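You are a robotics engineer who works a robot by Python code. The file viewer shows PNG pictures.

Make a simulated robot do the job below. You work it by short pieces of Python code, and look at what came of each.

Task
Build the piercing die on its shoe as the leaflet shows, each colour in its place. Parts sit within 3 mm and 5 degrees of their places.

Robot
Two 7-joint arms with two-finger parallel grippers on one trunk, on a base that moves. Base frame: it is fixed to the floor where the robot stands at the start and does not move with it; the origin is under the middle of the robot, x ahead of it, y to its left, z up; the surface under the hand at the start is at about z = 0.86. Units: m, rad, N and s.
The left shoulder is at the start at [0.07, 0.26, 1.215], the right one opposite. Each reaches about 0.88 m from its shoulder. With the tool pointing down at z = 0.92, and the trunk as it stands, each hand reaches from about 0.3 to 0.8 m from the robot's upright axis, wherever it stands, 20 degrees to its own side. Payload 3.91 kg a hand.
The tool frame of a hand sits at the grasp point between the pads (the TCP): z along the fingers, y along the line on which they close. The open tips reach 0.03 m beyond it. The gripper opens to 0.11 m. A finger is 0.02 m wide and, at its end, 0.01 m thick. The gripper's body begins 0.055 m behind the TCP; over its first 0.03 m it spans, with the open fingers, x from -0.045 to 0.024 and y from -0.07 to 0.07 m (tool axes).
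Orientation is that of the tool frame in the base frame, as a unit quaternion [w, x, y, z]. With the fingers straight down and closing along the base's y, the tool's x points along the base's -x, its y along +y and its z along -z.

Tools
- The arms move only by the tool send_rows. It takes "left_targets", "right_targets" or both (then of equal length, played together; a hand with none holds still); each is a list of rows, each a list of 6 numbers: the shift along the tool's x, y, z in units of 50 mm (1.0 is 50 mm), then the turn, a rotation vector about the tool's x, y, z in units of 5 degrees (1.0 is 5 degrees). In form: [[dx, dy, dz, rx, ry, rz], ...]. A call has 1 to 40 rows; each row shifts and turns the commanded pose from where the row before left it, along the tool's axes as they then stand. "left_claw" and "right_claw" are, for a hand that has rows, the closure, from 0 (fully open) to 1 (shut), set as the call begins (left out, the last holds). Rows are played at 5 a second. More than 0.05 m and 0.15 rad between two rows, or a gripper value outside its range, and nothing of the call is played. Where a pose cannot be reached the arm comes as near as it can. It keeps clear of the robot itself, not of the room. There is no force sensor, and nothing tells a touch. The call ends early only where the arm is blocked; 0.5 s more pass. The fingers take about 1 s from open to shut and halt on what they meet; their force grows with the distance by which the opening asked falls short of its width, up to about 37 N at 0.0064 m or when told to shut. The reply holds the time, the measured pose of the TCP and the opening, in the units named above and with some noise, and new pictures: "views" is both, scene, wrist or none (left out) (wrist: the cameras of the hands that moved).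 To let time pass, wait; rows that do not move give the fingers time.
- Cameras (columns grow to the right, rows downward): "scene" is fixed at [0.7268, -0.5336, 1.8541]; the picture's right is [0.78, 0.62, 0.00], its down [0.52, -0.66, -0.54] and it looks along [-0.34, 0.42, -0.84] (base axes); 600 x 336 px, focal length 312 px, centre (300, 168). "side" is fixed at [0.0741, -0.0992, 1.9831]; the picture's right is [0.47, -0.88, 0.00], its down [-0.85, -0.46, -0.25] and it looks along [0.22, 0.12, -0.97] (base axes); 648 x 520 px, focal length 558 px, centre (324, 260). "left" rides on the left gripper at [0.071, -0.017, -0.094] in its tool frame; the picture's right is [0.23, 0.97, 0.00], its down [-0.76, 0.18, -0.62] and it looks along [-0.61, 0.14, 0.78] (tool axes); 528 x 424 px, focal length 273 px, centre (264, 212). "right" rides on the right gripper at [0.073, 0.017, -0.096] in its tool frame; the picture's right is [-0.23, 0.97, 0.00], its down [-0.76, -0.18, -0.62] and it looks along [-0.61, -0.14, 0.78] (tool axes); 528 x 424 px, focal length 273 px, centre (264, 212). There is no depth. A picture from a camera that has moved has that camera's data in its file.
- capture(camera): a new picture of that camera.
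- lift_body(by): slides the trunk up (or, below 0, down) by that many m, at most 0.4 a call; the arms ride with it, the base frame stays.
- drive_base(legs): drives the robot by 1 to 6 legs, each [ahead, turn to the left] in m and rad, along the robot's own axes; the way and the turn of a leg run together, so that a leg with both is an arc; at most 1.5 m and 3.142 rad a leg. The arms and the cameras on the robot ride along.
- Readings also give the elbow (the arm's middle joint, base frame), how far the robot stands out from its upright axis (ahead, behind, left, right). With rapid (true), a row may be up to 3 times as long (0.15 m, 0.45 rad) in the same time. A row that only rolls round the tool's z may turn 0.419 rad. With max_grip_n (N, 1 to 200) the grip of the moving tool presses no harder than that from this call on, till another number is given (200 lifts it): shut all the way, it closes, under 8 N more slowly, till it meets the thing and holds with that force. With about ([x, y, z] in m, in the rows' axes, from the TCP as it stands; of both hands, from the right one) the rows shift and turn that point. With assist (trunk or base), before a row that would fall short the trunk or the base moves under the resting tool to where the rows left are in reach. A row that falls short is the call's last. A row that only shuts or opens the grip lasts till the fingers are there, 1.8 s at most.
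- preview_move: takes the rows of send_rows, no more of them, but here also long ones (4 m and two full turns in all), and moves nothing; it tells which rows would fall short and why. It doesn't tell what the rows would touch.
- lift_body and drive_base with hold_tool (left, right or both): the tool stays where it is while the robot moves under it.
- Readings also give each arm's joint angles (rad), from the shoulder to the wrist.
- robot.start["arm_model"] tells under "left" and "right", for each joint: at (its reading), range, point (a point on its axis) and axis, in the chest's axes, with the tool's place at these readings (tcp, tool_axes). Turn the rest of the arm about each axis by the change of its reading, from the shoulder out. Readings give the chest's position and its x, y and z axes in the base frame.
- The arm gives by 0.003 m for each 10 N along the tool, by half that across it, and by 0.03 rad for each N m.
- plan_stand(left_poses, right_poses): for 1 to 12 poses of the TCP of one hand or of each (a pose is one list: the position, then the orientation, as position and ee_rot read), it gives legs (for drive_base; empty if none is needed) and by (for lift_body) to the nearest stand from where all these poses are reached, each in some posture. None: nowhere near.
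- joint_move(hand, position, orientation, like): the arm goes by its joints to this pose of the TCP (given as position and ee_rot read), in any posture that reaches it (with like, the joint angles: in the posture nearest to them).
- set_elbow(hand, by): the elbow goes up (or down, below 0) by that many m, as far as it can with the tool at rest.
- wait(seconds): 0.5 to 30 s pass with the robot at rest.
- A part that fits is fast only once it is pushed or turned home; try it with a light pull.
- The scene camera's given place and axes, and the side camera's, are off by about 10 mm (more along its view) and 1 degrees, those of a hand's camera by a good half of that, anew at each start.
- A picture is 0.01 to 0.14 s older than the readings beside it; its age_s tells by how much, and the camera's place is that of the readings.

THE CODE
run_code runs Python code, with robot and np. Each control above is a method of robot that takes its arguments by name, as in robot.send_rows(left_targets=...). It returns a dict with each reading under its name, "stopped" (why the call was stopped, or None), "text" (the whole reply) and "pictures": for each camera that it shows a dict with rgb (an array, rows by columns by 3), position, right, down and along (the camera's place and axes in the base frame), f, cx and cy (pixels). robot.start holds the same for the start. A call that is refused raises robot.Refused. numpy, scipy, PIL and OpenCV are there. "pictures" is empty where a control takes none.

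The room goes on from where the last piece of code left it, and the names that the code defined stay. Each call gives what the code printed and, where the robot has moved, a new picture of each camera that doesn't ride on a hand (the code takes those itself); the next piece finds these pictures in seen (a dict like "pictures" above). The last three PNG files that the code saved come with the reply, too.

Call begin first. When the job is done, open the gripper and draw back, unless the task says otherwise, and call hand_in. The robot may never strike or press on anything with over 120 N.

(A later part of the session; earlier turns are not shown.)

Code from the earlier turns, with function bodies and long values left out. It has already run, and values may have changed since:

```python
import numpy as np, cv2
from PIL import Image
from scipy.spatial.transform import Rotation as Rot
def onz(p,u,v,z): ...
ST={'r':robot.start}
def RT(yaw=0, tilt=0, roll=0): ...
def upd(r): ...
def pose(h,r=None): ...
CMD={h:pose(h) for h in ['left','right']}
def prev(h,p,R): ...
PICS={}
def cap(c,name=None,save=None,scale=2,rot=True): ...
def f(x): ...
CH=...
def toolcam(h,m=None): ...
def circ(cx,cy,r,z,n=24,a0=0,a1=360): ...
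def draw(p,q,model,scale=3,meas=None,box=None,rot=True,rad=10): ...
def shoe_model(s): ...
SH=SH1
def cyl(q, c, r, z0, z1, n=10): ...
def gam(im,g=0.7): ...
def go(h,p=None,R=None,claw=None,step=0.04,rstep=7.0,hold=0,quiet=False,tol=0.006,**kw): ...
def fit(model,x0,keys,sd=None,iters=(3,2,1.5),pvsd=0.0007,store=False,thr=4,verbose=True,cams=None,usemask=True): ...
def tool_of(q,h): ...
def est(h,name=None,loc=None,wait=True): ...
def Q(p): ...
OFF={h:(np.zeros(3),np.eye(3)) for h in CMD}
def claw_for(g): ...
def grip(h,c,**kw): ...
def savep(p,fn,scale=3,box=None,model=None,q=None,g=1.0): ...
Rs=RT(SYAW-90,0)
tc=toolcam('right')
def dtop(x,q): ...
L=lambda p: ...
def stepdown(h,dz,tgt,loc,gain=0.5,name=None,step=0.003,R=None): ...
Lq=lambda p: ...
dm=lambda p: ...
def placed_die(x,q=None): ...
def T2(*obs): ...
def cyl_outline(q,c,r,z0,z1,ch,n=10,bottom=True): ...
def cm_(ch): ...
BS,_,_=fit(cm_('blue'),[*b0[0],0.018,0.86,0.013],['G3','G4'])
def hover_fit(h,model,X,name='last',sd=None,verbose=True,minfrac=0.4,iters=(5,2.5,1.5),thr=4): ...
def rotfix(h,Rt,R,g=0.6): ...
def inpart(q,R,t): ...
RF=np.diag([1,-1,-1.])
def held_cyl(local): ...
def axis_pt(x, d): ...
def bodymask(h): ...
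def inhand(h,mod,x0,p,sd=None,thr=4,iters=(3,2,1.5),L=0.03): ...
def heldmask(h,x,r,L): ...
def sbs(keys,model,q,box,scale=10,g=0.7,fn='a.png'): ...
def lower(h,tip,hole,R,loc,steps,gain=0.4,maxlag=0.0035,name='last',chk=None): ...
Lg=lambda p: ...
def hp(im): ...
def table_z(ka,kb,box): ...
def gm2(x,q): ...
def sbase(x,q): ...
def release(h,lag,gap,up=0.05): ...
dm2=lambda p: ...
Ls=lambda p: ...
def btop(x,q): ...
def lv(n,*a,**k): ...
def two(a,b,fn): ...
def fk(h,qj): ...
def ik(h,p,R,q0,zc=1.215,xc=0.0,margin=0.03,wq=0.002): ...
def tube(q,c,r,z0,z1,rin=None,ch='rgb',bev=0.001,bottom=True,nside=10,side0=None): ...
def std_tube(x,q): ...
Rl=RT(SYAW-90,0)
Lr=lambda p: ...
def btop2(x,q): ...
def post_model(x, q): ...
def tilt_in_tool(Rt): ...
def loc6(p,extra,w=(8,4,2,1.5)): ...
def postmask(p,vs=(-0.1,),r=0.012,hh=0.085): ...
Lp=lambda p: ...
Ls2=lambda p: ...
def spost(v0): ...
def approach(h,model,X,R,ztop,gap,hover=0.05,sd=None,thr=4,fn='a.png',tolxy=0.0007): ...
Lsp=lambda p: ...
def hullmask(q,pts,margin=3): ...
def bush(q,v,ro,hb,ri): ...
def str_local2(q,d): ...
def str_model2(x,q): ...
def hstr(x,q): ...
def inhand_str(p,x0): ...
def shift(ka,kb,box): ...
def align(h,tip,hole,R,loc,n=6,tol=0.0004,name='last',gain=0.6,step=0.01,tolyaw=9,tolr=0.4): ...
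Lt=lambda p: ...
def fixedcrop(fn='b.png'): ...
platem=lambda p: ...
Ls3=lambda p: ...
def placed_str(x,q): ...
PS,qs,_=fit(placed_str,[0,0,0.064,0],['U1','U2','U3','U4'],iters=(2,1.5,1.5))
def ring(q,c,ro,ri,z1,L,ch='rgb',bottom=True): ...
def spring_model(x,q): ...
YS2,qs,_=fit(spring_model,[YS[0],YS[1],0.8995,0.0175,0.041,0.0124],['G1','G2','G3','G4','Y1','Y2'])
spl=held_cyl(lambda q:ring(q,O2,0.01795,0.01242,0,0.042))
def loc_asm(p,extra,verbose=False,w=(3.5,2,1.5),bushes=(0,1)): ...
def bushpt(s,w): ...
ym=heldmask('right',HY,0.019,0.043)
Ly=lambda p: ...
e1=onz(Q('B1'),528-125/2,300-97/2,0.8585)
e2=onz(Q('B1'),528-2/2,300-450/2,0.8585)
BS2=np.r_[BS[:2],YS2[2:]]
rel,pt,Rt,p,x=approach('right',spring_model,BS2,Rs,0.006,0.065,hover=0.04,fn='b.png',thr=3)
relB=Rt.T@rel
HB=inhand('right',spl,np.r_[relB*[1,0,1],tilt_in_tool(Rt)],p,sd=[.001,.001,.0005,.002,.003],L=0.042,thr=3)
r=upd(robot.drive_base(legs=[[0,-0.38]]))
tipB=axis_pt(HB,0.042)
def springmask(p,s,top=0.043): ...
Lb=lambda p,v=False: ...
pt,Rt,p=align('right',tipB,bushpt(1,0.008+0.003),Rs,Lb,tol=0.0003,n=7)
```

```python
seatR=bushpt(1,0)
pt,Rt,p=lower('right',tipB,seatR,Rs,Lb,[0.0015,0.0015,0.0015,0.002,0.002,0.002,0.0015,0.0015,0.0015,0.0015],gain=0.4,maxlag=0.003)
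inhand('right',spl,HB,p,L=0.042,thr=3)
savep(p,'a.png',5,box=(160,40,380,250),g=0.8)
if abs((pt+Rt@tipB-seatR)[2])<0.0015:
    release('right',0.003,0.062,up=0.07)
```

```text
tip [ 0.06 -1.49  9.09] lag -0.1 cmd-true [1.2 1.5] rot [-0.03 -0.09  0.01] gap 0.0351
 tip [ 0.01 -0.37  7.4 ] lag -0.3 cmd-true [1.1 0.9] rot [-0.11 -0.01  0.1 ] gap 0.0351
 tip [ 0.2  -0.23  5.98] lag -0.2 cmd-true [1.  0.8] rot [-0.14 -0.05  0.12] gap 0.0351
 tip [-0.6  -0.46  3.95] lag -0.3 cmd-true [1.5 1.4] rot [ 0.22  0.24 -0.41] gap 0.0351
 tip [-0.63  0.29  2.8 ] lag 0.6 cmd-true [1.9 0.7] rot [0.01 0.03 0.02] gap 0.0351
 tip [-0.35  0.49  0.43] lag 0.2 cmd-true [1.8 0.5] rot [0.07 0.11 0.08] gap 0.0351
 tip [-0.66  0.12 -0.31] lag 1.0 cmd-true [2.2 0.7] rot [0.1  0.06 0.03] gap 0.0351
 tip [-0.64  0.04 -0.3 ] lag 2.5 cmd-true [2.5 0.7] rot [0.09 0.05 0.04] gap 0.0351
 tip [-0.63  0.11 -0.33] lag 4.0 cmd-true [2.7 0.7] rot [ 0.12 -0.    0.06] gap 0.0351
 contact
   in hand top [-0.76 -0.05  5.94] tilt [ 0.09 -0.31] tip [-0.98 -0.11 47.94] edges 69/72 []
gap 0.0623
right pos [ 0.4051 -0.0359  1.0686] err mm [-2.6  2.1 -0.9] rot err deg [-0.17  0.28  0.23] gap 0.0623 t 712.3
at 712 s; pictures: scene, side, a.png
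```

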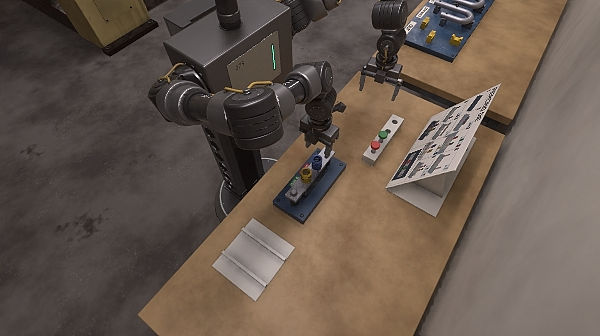

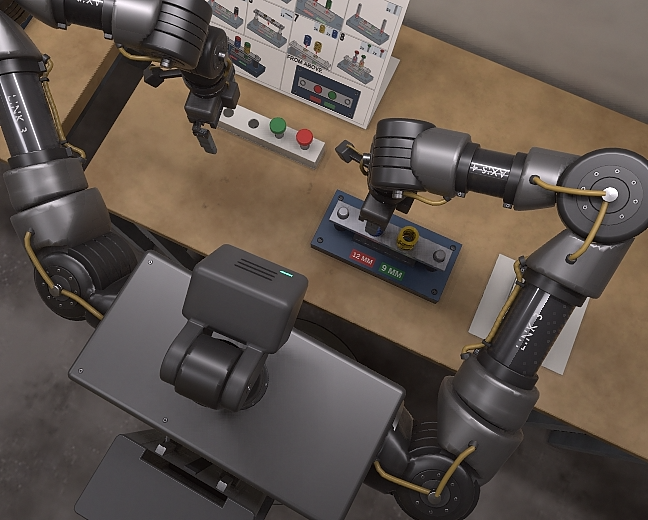

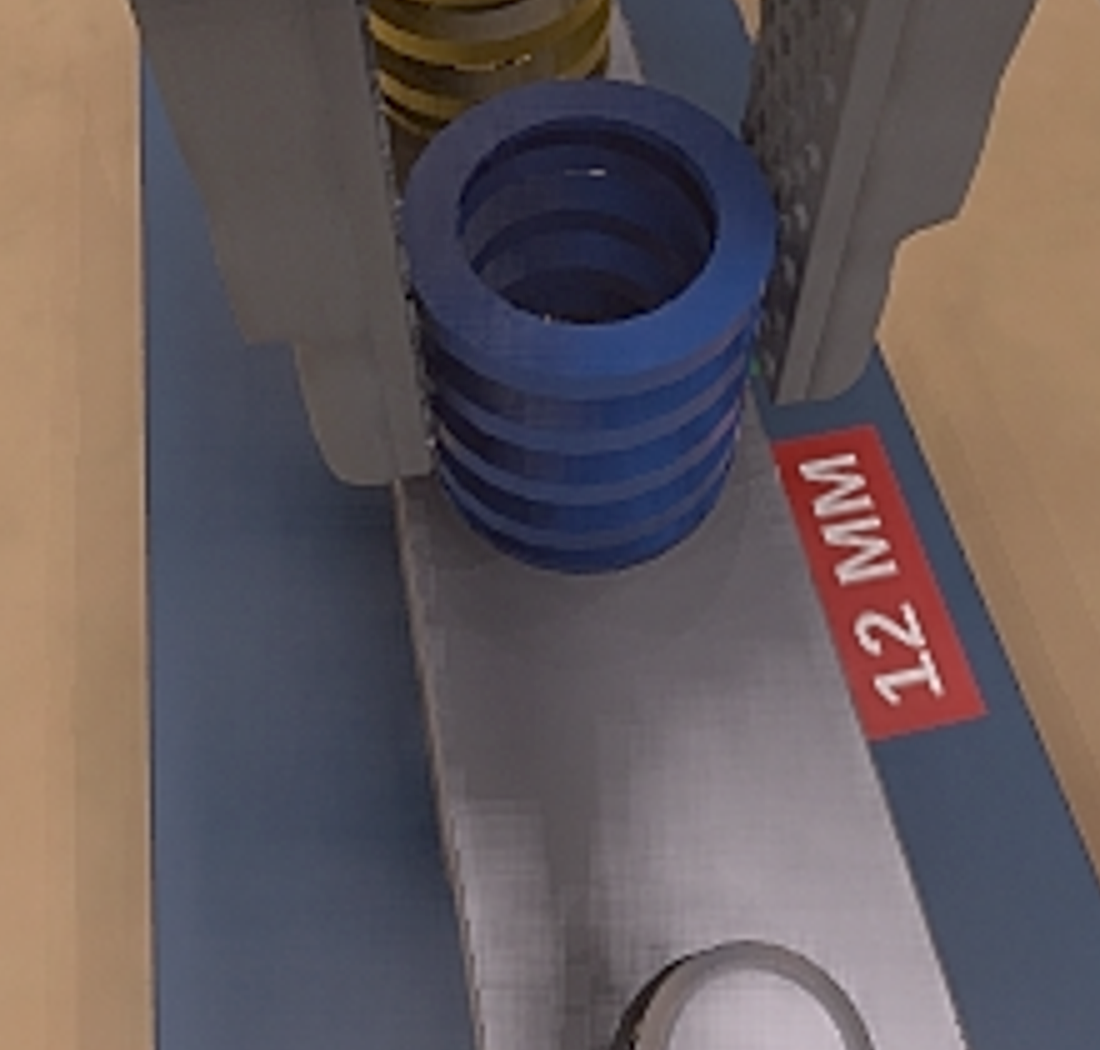

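```python
go('right',[0.46,-0.40,1.10],RT(-110,0),step=0.04,tol=0.008,claw=0)
go('left',[0.515,0.215,1.03],Rl,tol=0.008); est('left','N1')
go('left',[0.49,0.205,1.02],RT(-10,0),tol=0.008); est('left','N2')
go('left',[0.44,0.205,1.0],RT(-10,25),tol=0.008); est('left','N3')
go('left',[0.515,0.24,1.03],Rl,tol=0.008); est('left','N4')
print(ST['r']['left_joint angles'])
Image.fromarray(gam(np.vstack([draw(PICS[k],Q(k),[],5,box=b) for k,b in[('N2',(130,20,400,170)),('N3',(130,60,400,210))]]),0.8)).save('a.png')
savep(PICS['N1'],'b.png',5,box=(170,30,370,250),g=0.8)
```

```text
right pos [ 0.4563 -0.3974  1.1   ] err mm [-3.7  2.6  0. ] rot err deg [-0.16  0.03  0.21] gap 0.1098 t 715.0
left pos [0.5164 0.2144 1.0291] err mm [ 1.4 -0.6 -0.9] rot err deg [-0.16 -0.   -0.28] gap 0.1096 t 716.5
left pos [0.492  0.2056 1.0197] err mm [ 2.   0.6 -0.3] rot err deg [ 0.22 -0.13  0.36] gap 0.1096 t 719.6
left pos [0.4671 0.2062 1.0092] err mm [27.1  1.2  9.2] rot err deg [ 2.17 12.59 -0.17] gap 0.1096 t 721.5
time: 721.5
left_position: [0.4671, 0.2062, 1.0092]
left_ee_rot: [0.106, 0.088, 0.99, -0.01]
left_finger_gap: 0.1096
left_joint angles: [1.754, 0.613, -1.67, 2.229, -1.457, -0.091, 3.019]
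left_elbow: [0.3946, 0.4492, 1.2871]
left hand out of reach, approached as far as the arm can: row 3 (row 3: joint 5, 7 at its end (1 is at the shoulder); short by 0.015 m and 0.105 rad)
right_position: [0.4551, -0.4001, 1.0994]
right_ee_rot: [0.0, 0.818, 0.575, 0.0]
right_finger_gap: 0.1098
right_joint angles: [2.332, 0.892, -2.238, 1.984, -1.354, 0.394, -1.827]
right_elbow: [0.264, -0.5433, 1.3921]
left joints allow a turn about the tool's z of: [5.934, 0.0]
trunk travel left (down, up): [-0.746, 0.194]
robot x, y, heading: [-0.0009, -0.0009, -0.01]
stands out: [0.53, 0.284, 0.519, 0.621]
chest position: [0.0005, -0.0009, 1.2328]
chest axes: [[1.0, -0.0091, -0.0002], [0.0091, 1.0, 0.0003], [0.0002, -0.0003, 1.0]]
Traceback (most recent call last):
  File "code92", line 5, in <module>
    go('left',[0.44,0.205,1.0],RT(-10,25),tol=0.008); est('left','N3')
    ~~^^^^^^^^^^^^^^^^^^^^^^^^^^^^^^^^^^^^^^^^^^^^^^
  File "code16", line 21, in go
    print(r['text']); CMD[h]=pose(h); raise RuntimeError('off target')
                                      ^^^^^^^^^^^^^^^^^^^^^^^^^^^^^^^^
RuntimeError: off target
at 721 s; pictures: scene, side
```

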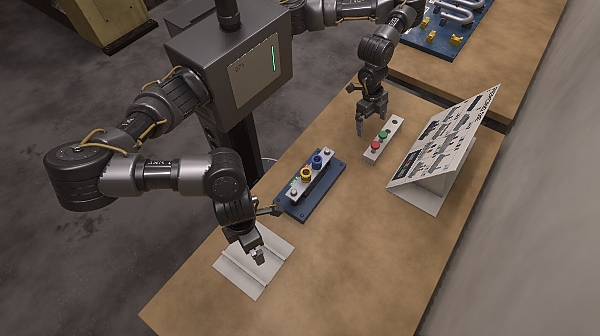

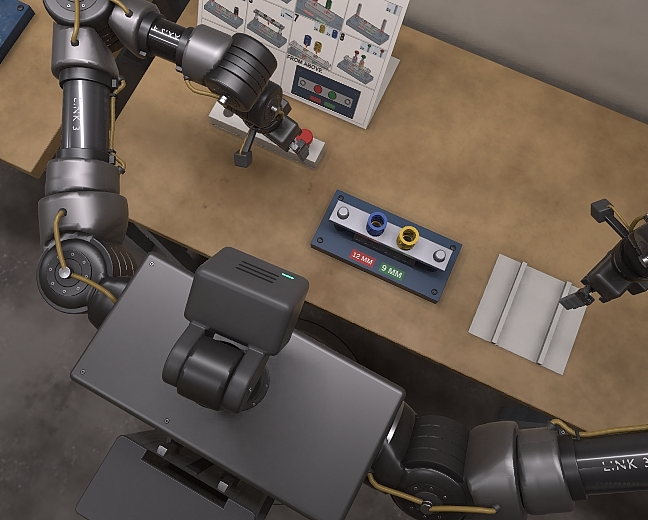

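```python
savep(PICS['N1'],'n1.png',2); savep(PICS['N2'],'n2.png',2)
```

```text
at 721 s; pictures: n1.png, n2.png
```

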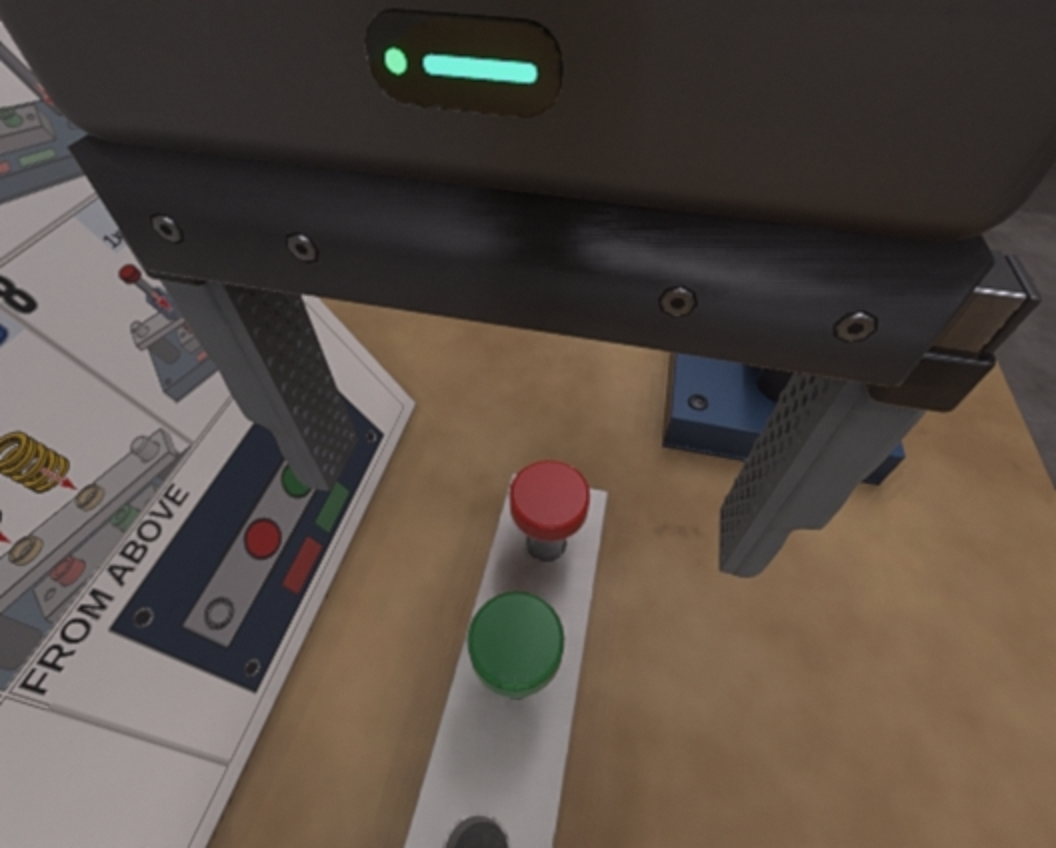

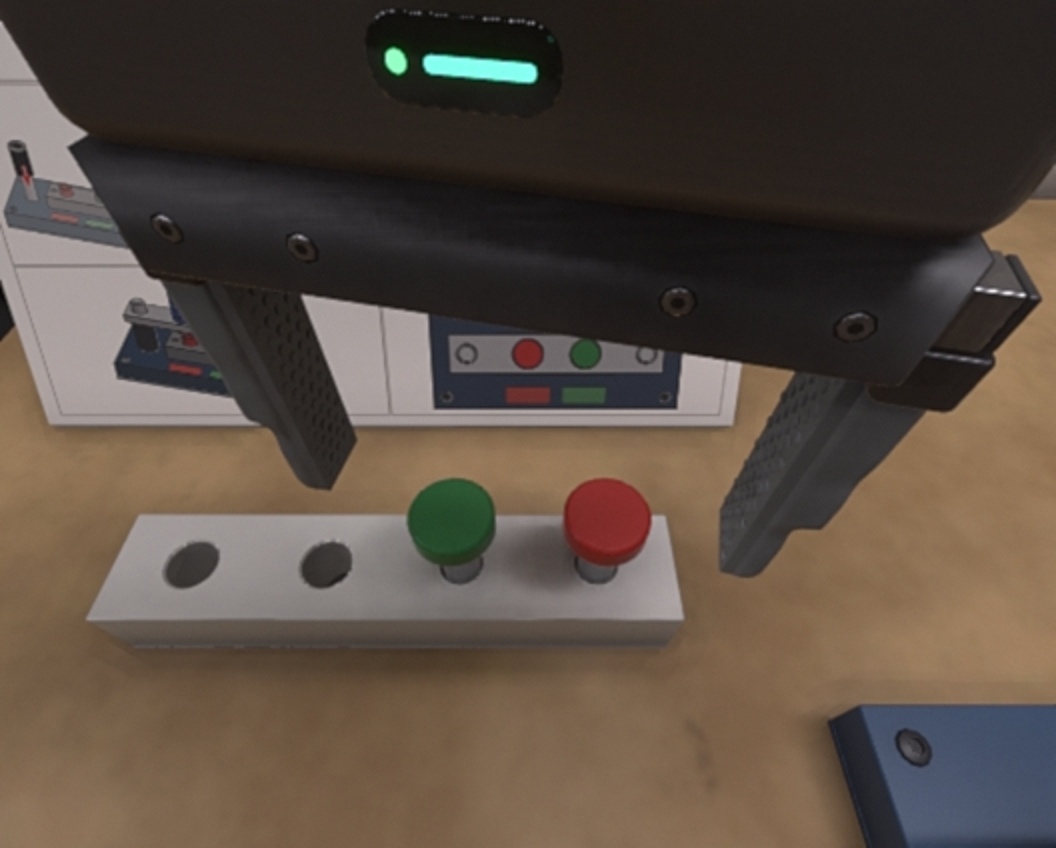

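```python
pt,Rt,p=est('left','N3'); print(pt)
go('left',[0.50,0.22,1.035],RT(-40),step=0.03,tol=0.01)
pt,Rt,p=est('left','N4')
go('left',[0.513,0.26,1.02],Rl,step=0.03,tol=0.01)
pt,Rt,p=est('left','N5')
savep(PICS['N3'],'n1.png',2,box=(0,0,528,300)); savep(PICS['N4'],'n2.png',2,box=(0,0,528,300)); savep(PICS['N5'],'n3.png',2,box=(0,0,528,300))
print(CH.keys())
```

```text
[0.4664 0.206  1.0094]
left pos [0.4999 0.2214 1.0342] err mm [-0.1  1.4 -0.8] rot err deg [-0.36  0.01 -0.35] gap 0.1096 t 723.3
left pos [0.5148 0.2615 1.0198] err mm [ 1.8  1.5 -0.2] rot err deg [-0.24 -0.09 -0.36] gap 0.1096 t 725.6
dict_keys(['blue', 'red', 'green', 'lum', 'dark', 'grn2', 'red2', 'rgb', 'yel'])
at 726 s; pictures: scene, side, n1.png, n2.png, n3.png
```

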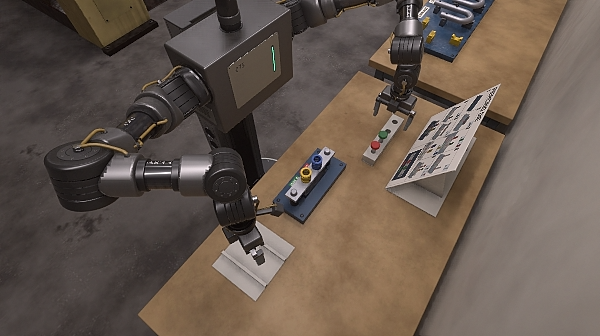

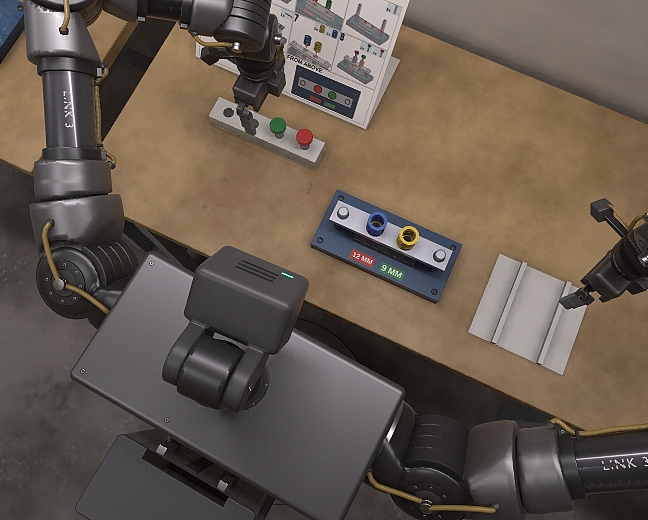

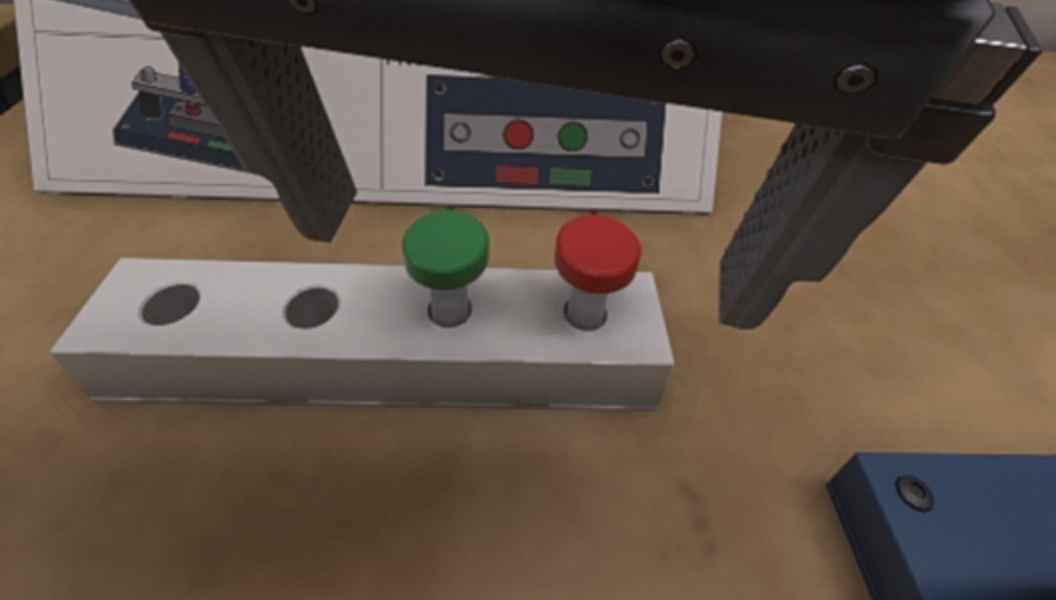

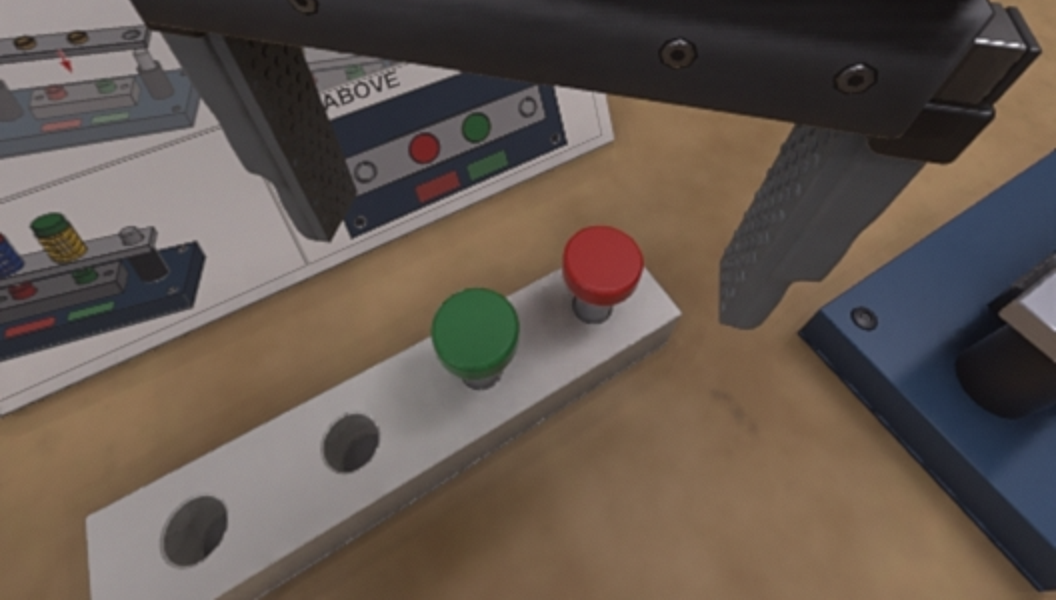

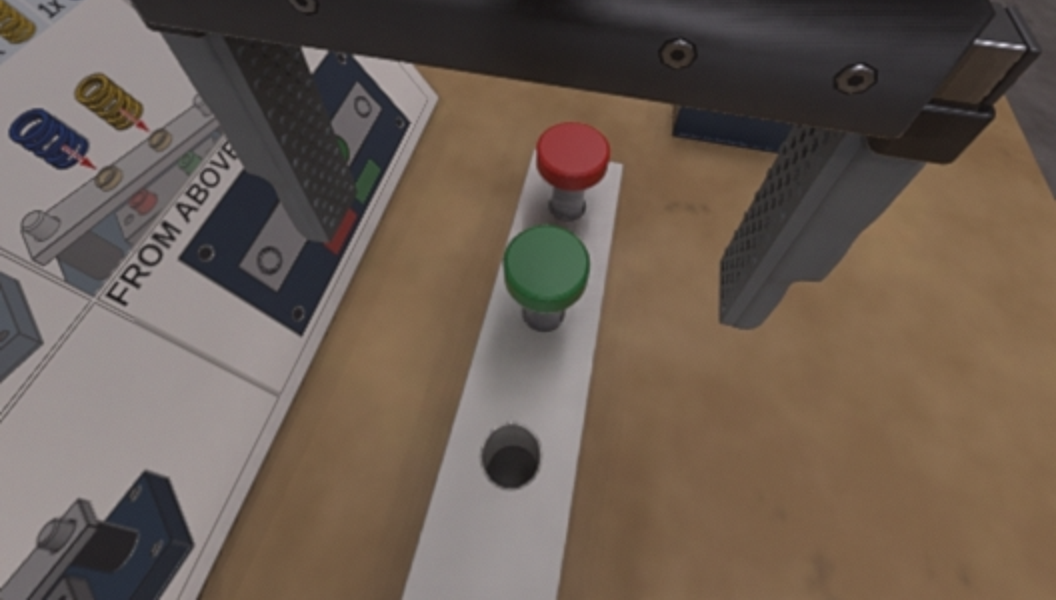

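```python
def head_model(ch):
    def m(x,q):
        # x: cx,cy,ztop,r,thick
        c=x[:2]; r=x[3]; z1=x[2]; z0=x[2]-x[4]
        d=np.array(q['position'][:2])-c; a=np.degrees(np.arctan2(d[1],d[0])); b=np.degrees(np.arccos(min(r/np.linalg.norm(d),1)))
        return [(circ(c[0],c[1],r-0.0005,z1-0.0003,16,a+110,a+250),ch),(cyl(q,c,r,z0+0.002,z1-0.002,3),ch),(circ(c[0],c[1],r-0.0003,z0+0.0003,16,a-b+10,a+b-10),ch)]
    return m
keys=['N1','N2','N3','N4','N5']
gm_=head_model('green'); rm_=head_model('red')
print(T2(('N3',446,238),('N4',476,326),('N5',546,261)), T2(('N3',598,241),('N4',603,259),('N5',573,149)))
Xg0=T2(('N3',446,238),('N4',476,326),('N5',546,261))[0]; Xr0=T2(('N3',598,241),('N4',603,259),('N5',573,149))[0]
XG,cg,ME=fit(gm_,[*Xg0,0.017,0.012],keys,iters=(5,3,2,1.5))
XR,cr,ME=fit(rm_,[*Xr0,0.017,0.012],keys,iters=(5,3,2,1.5))
savep(PICS['N3'],'n1.png',5,box=(180,110,360,230),model=gm_(XG,cg[2])+rm_(XR,cg[2]),q=cg[2])
savep(PICS['N5'],'n2.png',5,box=(180,110,360,260),model=gm_(XG,cg[4])+rm_(XR,cg[4]),q=cg[4])
```

```text
(array([0.5126, 0.2348, 0.9414]), array([0.4, 0.8, 0.6])) (array([0.5155, 0.1757, 0.9421]), array([0.6, 1.1, 0.7]))
fit [512.67 234.72 941.98  16.31  11.65] sd [0.45 0.34 0.86 0.09 0.34] mad 0.25 n 189
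fit [515.85 174.94 942.45  16.26  12.05] sd [0.47 0.48 0.86 0.1  0.3 ] mad 0.21 n 194
at 726 s; pictures: n1.png, n2.png
```

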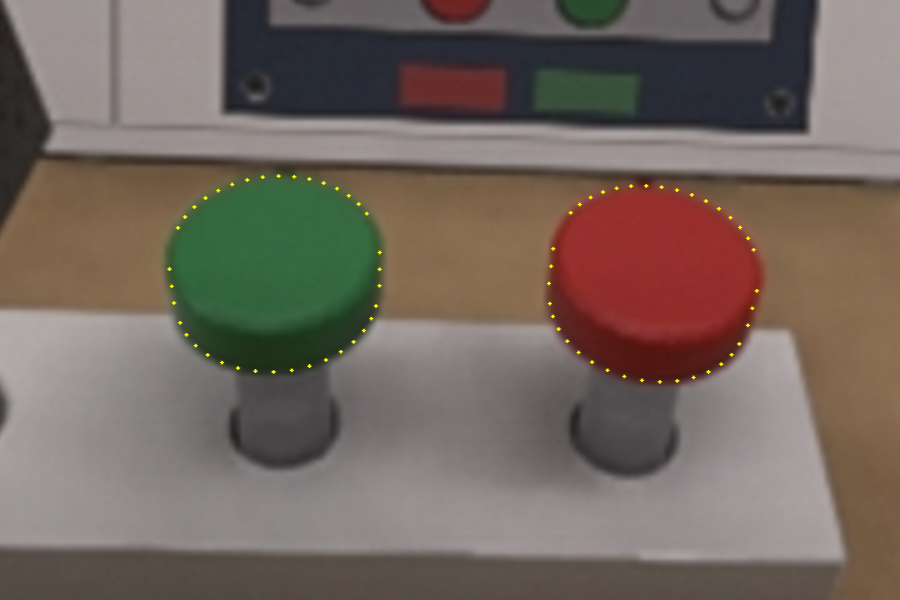

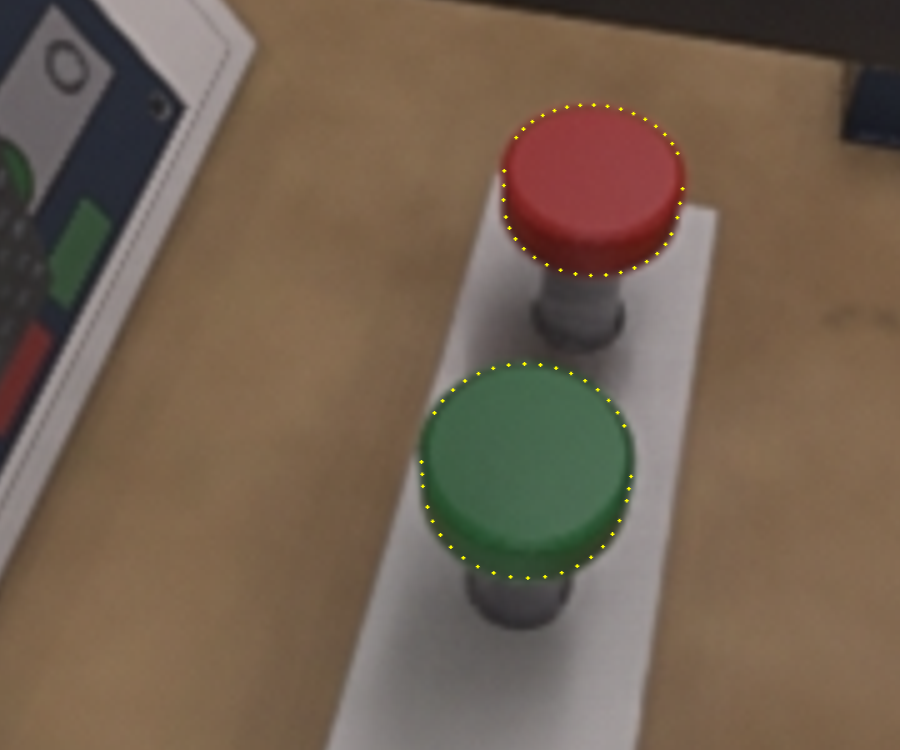

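```python
XG[2]=XR[2]=0.9421; XG[3:]=XR[3:]=[0.0163,0.012]
rel,pt,Rt,p,x=approach('left',gm_,XG,Rl,0.0195,0.052)
```

```text
part [0.5108 0.2347 0.9426] - tcp (base) [ -2.26  -2.46 -59.62] in tool [-2.06 -2.29 59.64] edges 38/38
 part [0.5126 0.2346 0.9424] - tcp (base) [ -0.02   0.2  -37.69] in tool [ 0.09 -0.2  37.69] edges 38/38
 part [0.5119 0.2348 0.9424] - tcp (base) [ -0.81   0.25 -18.78] in tool [ 0.3  -0.79 18.78] edges 38/38
 part [0.5111 0.236  0.9424] - tcp (base) [  0.33   0.13 -18.92] in tool [ 0.17  0.39 18.92] edges 38/38
[0.5107 0.2358 0.9613] [-0.1796  0.1485 -0.0864] [1.899, 0.52, -2.14, 1.871, -1.107, 0.159, 1.368]
at 732 s; pictures: scene, side, a.png
```

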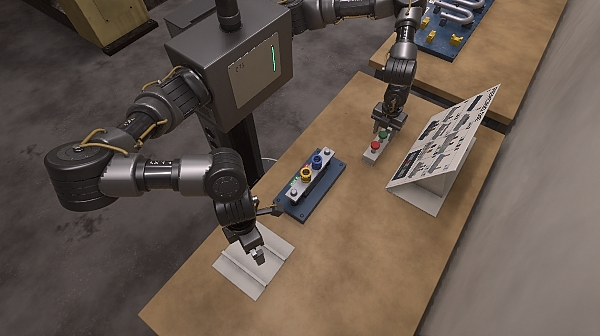

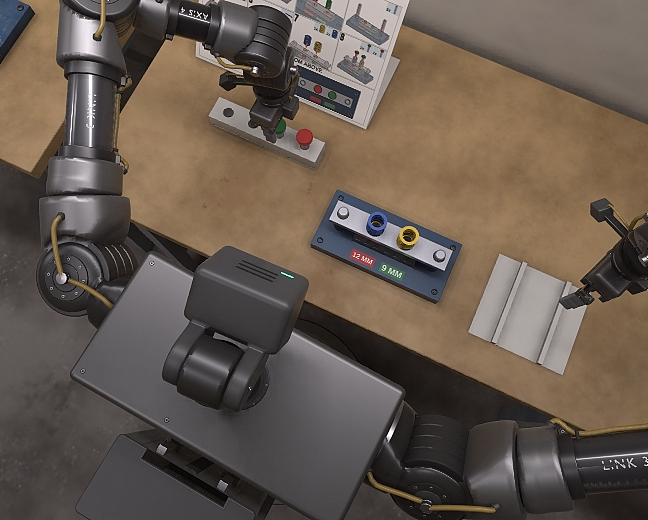

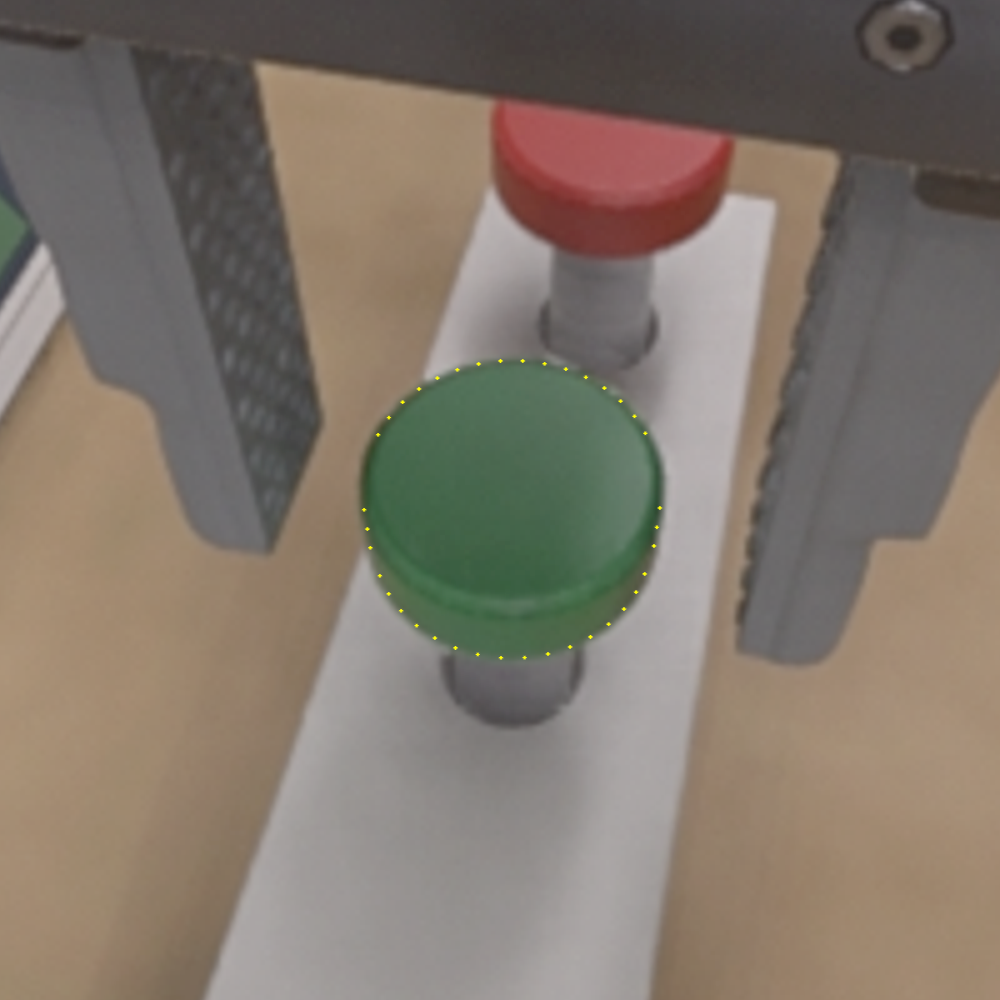

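```python
grip('left',claw_for(0.038)); grip('left',1.0,max_grip_n=30); upd(robot.wait(seconds=0.5))
pt,Rt,p0=est('left','PG0'); print(pt, ST['r']['left_finger_gap'])
go('left',CMD['left'][0]+[0,0,0.012],step=0.004,tol=0.008)
pt,Rt,p1=est('left','PG1'); print(pt)
go('left',CMD['left'][0]+[0,0,0.05],step=0.008,tol=0.008)
pt,Rt,p=est('left','PG2'); print(pt)
savep(p0,'n1.png',5,box=(190,80,350,260),g=0.7); savep(p,'n2.png',5,box=(190,80,350,260),g=0.7)
```

```text
gap 0.0374
gap 0.0332
[0.5117 0.2365 0.9612] 0.0332
left pos [0.5128 0.2359 0.9728] err mm [ 2.4  2.9 -0.9] rot err deg [-0.06  0.05 -0.33] gap 0.0332 t 738.0
[0.512  0.2357 0.9726]
left pos [0.5118 0.2356 1.0218] err mm [ 1.4  2.6 -1.9] rot err deg [-0.06  0.05 -0.33] gap 0.0332 t 740.5
[0.5115 0.2355 1.0213]
at 741 s; pictures: scene, side, n1.png, n2.png
```

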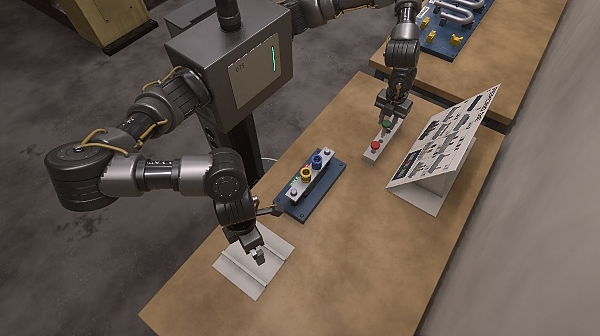

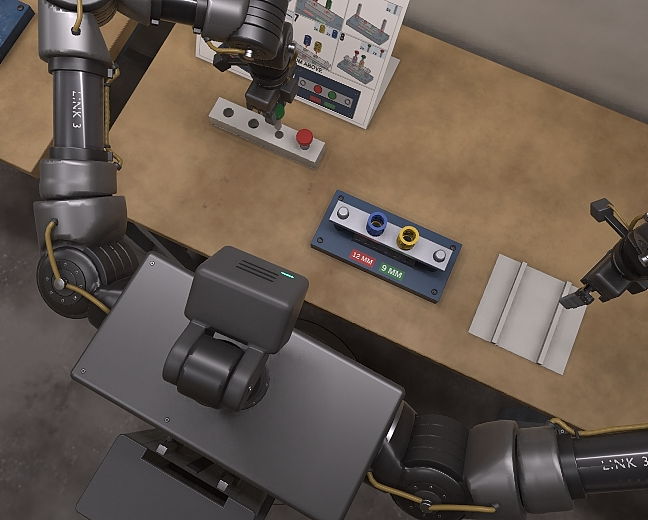

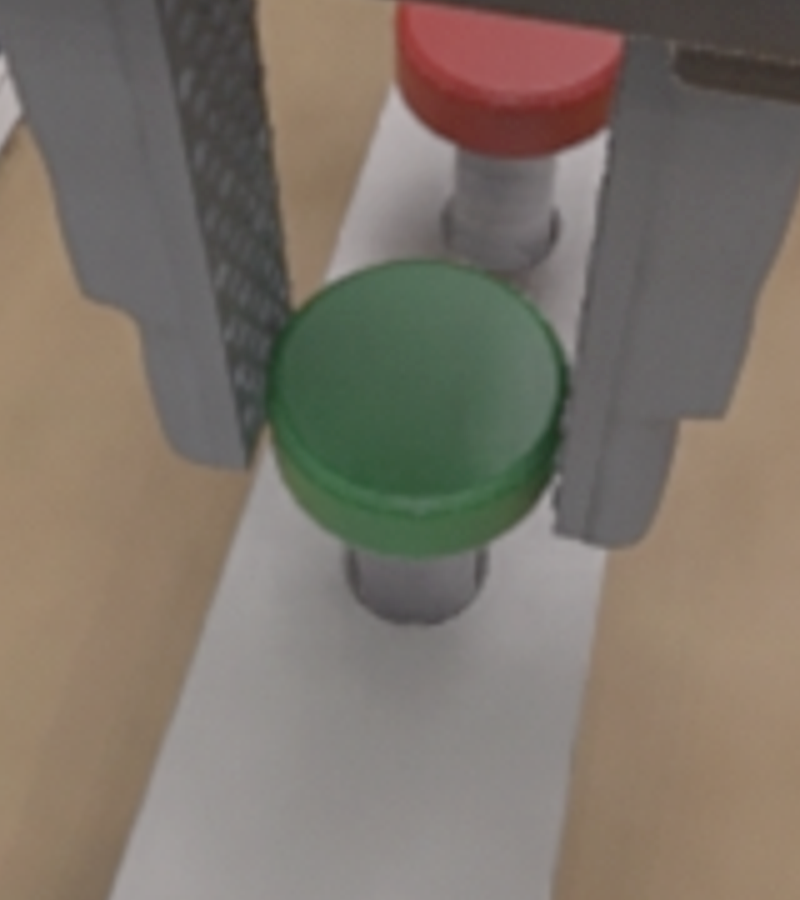

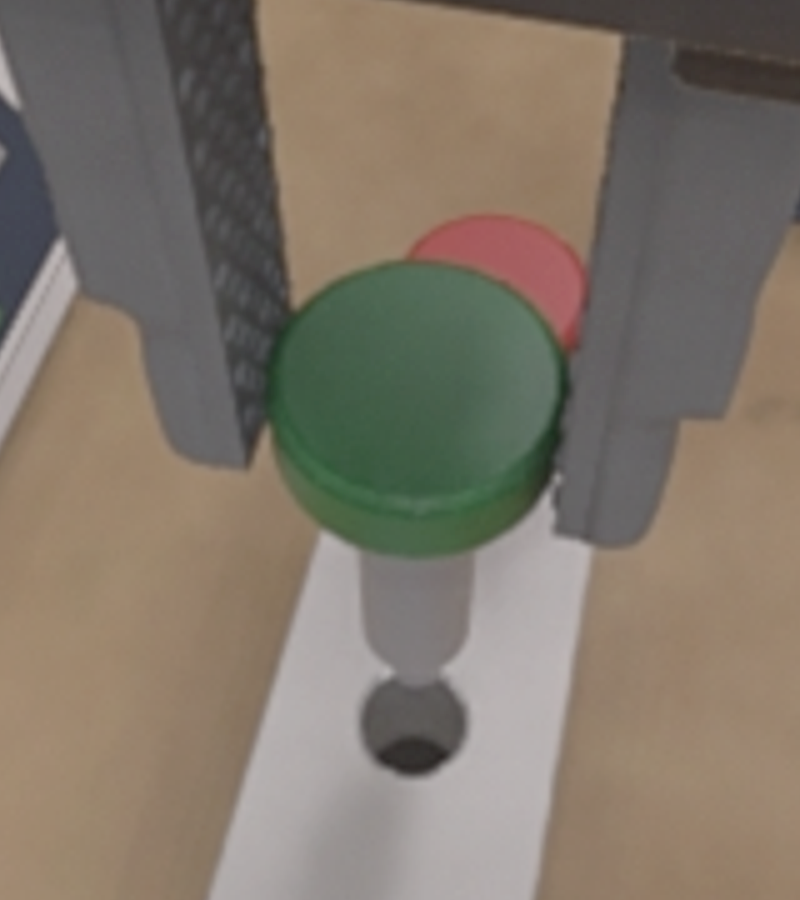

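```python
go('left',[0.511,0.235,1.075],Rl,step=0.015,tol=0.008)
go('left',[0.43,0.22,1.12],Rl,step=0.02,tol=0.008)
pt,Rt,p=est('left','PG3'); 
ps=[cap('left') for i in range(5)]
pa=dict(p); pa['rgb']=np.mean([k['rgb'] for k in ps+[p]],0).astype(np.uint8); PICS['PG3a']=pa
savep(pa,'n2.png',9,box=(225,105,320,220),g=0.7)
print(RF)
```

```text
left pos [0.5109 0.2355 1.0736] err mm [-0.1  0.5 -1.4] rot err deg [-0.    0.16 -0.2 ] gap 0.0332 t 742.1
left pos [0.4287 0.2212 1.1195] err mm [-1.3  1.2 -0.5] rot err deg [-0.16 -0.17 -0.2 ] gap 0.0332 t 744.1
[[ 1.  0.  0.]
 [ 0. -1.  0.]
 [ 0.  0. -1.]]
at 745 s; pictures: scene, side, n2.png
```

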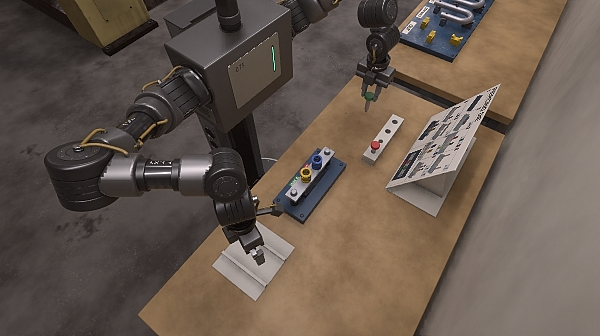

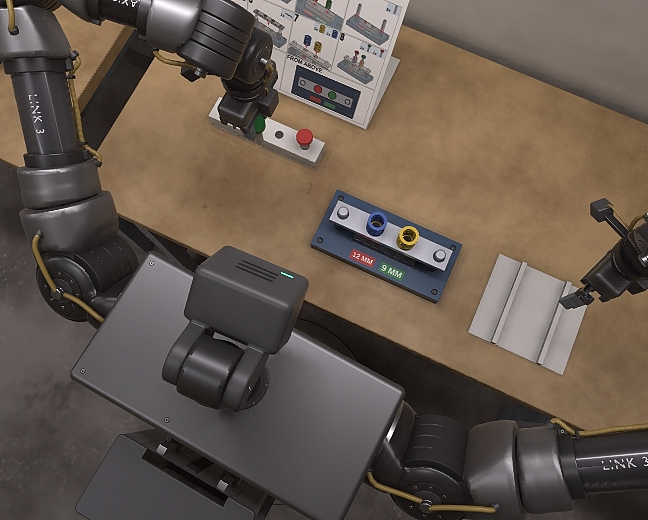

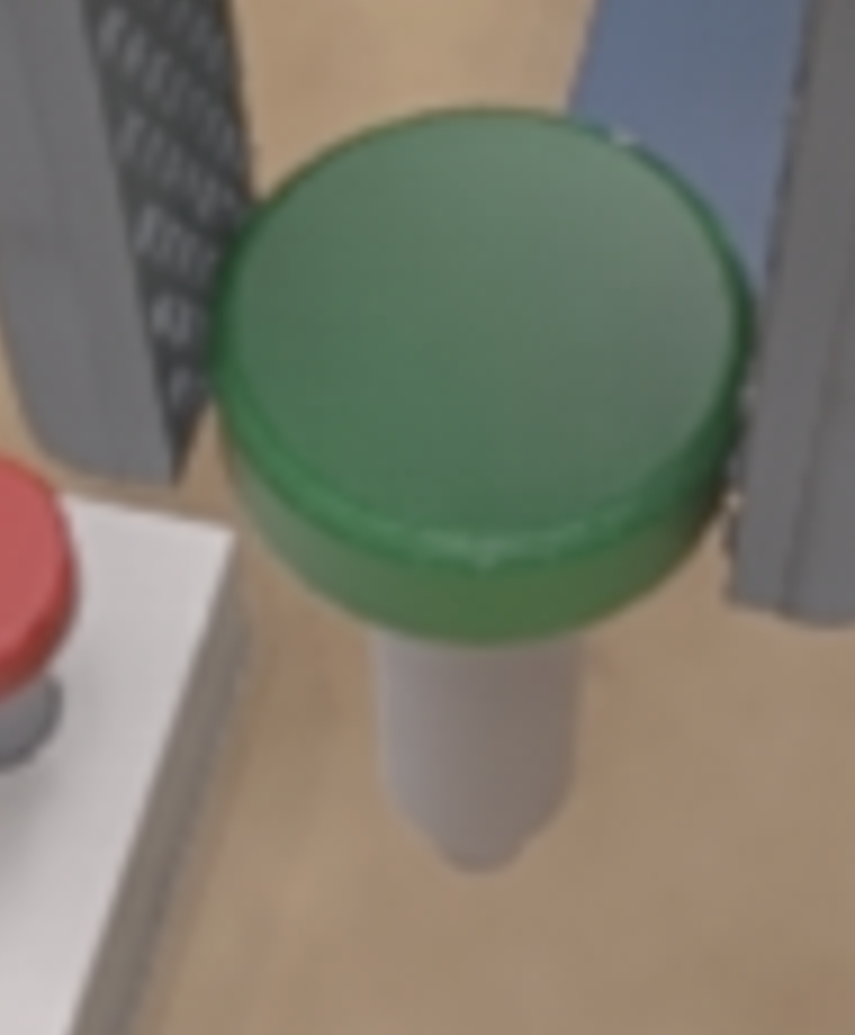

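```python
def punch_local(q,rh,th,rs,Ls,rt,L):
    c=np.zeros(2); d=np.array(q['position'][:2]); a=np.degrees(np.arctan2(d[1],d[0]))
    return [(circ(0,0,rh-0.0004,-0.0004,16,a+125,a+235),'rgb'),(circ(0,0,rh-0.0003,-th+0.0003,16,a-62,a+62),'rgb'),
            (cyl(q,c,rs,-Ls+0.002,-0.046,8),'rgb'),(circ(0,0,rs,-Ls,4,a-75,a-45),'rgb'),(circ(0,0,rs,-Ls,4,a+45,a+75),'rgb'),(circ(0,0,rt,-L,7,a-50,a+50),'rgb')]
pmod=held_cyl(punch_local); tl=toolcam('left')
pt0,Rt0=tool_of(Q('PG0'),'left'); t0=tilt_in_tool(Rt0); print('tilt at grip',np.degrees(t0))
x0=[0.0002,0.0,0.019,t0[0],t0[1],0.017,0.012,0.008,0.064,0.0045,0.08]
xg=inhand('left',pmod,x0,PICS['PG3a'],sd=[.002,.001,.001,.01,.002,1e-6,.001,.001,.01,1e-6,.01],thr=2,L=0.08,iters=(4,2.5,1.5))
savep(PICS['PG3a'],'n2.png',9,box=(225,105,320,220),g=0.7,model=pmod(xg,tl),q=tl)
```

```text
tilt at grip [-0.2372  0.1309]
   in hand top [-0.62 -0.22 20.26] tilt [-0.61  0.14] tip [ -0.43   0.63 100.26] edges 63/63 [17.   10.69  8.03 65.07  4.5  78.75]
at 745 s; pictures: n2.png
```

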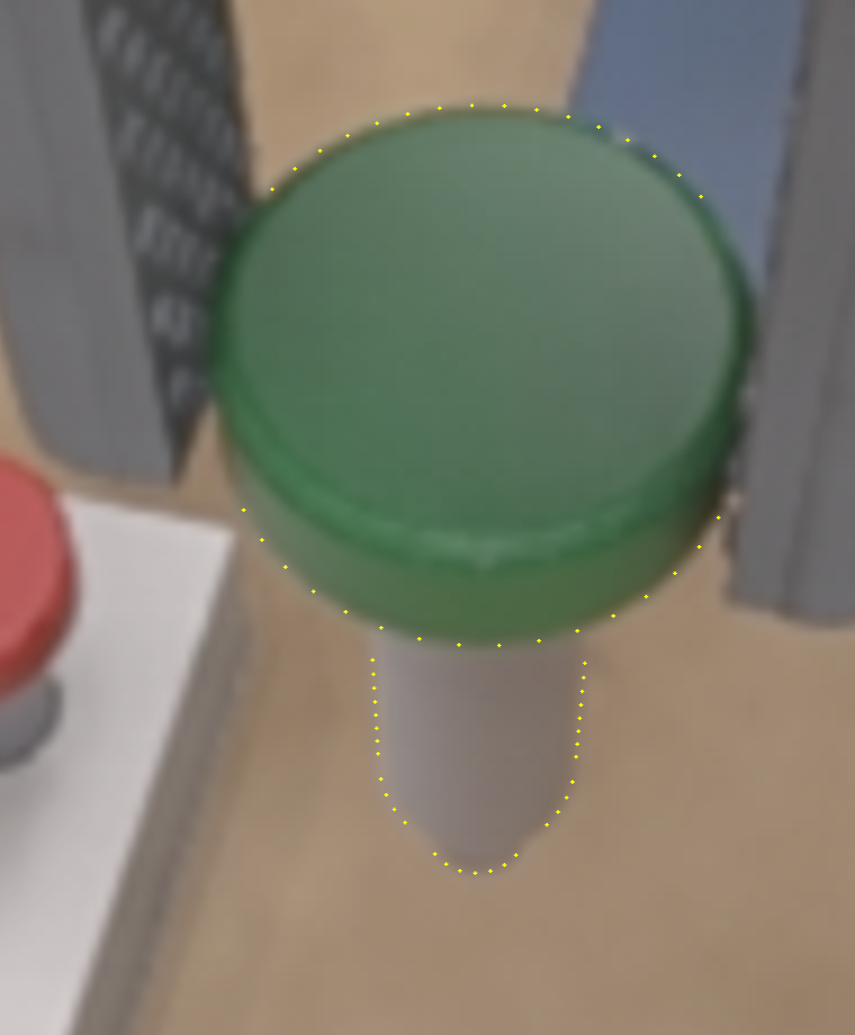

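```python
xg2=xg.copy(); xg2[:3]+= [0.0003,0,-0.0005]
sh=axis_pt(xg2,0.065); print(sh*1000)
Rp=Rl@Rot.from_rotvec([-xg[3]*0.7,0,0]).as_matrix()
hole=bushpt(-1,0.008); print(hole, hole-Rp@sh)
prev('left',hole-Rp@sh+[0,0,0.07],Rp)
prev('left',hole-Rp@sh+[0,0,-0.021],Rp)
```

```text
[-0.1644  0.4742 84.7607]
[ 0.4091 -0.1032  0.9612] [ 0.4093 -0.103   1.046 ]
every row is in reach
every row is in reach
at 745 s; pictures: scene, side
```

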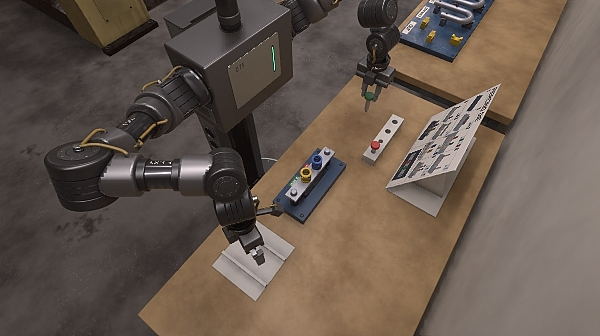

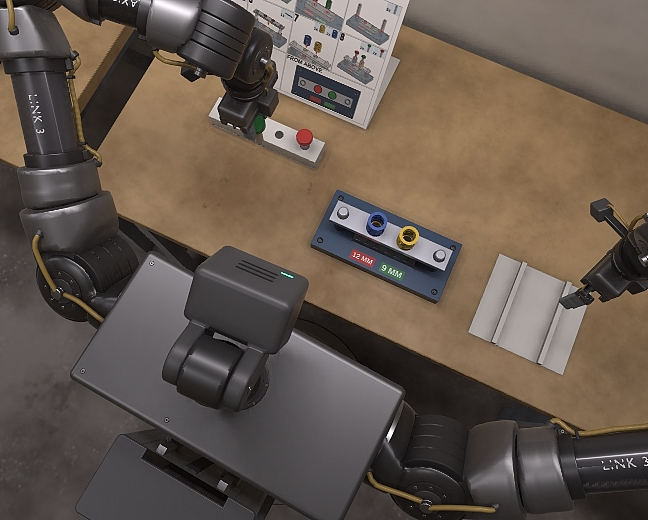

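```python
go('left',[0.41,0.05,1.125],Rp,step=0.025,tol=0.008)
go('left',hole-Rp@sh+[0,0,0.072],Rp,step=0.02,tol=0.008)
hm=heldmask('left',xg2,0.018,0.013)|heldmask('left',xg2,0.009,0.081)
locp=lambda p,v=False: loc_asm(p,hm|springmask(p,1)|springmask(p,-1),verbose=v,bushes=())
pt,Rt,p=est('left','last',lambda p:locp(p,True)); print(pt, 'sh-hole',(pt+Rt@sh-hole)*1000, ST['r']['left_joint angles'])
q=Q(p)
mdl=shoe_model(SH)[:3]+placed_str(PS,q)[:1]+[(circ(*bushpt(s,0)[:2],0.018,0.995,16),'rgb') for s in(1,-1)]
savep(p,'n1.png',4,box=(140,60,400,300),model=mdl,g=0.7)
```

```text
left pos [0.4097 0.0515 1.1255] err mm [-0.3  1.5  0.5] rot err deg [-0.23 -0.19 -0.2 ] gap 0.0332 t 746.7
left pos [ 0.4091 -0.1007  1.117 ] err mm [-0.2  2.3 -1. ] rot err deg [-0.15 -0.11 -0.2 ] gap 0.0332 t 748.9
  loc d [ 0.81 -0.67  0.65] sd [0.06 0.15 0.34] n [46, 16, 30, 28] mad 0.15
[ 0.409  -0.102   1.1178] sh-hole [ 0.0086  0.6433 71.7892] [2.19, -0.232, -1.799, 1.627, -1.14, 0.579, 1.981]
at 749 s; pictures: scene, side, n1.png
```

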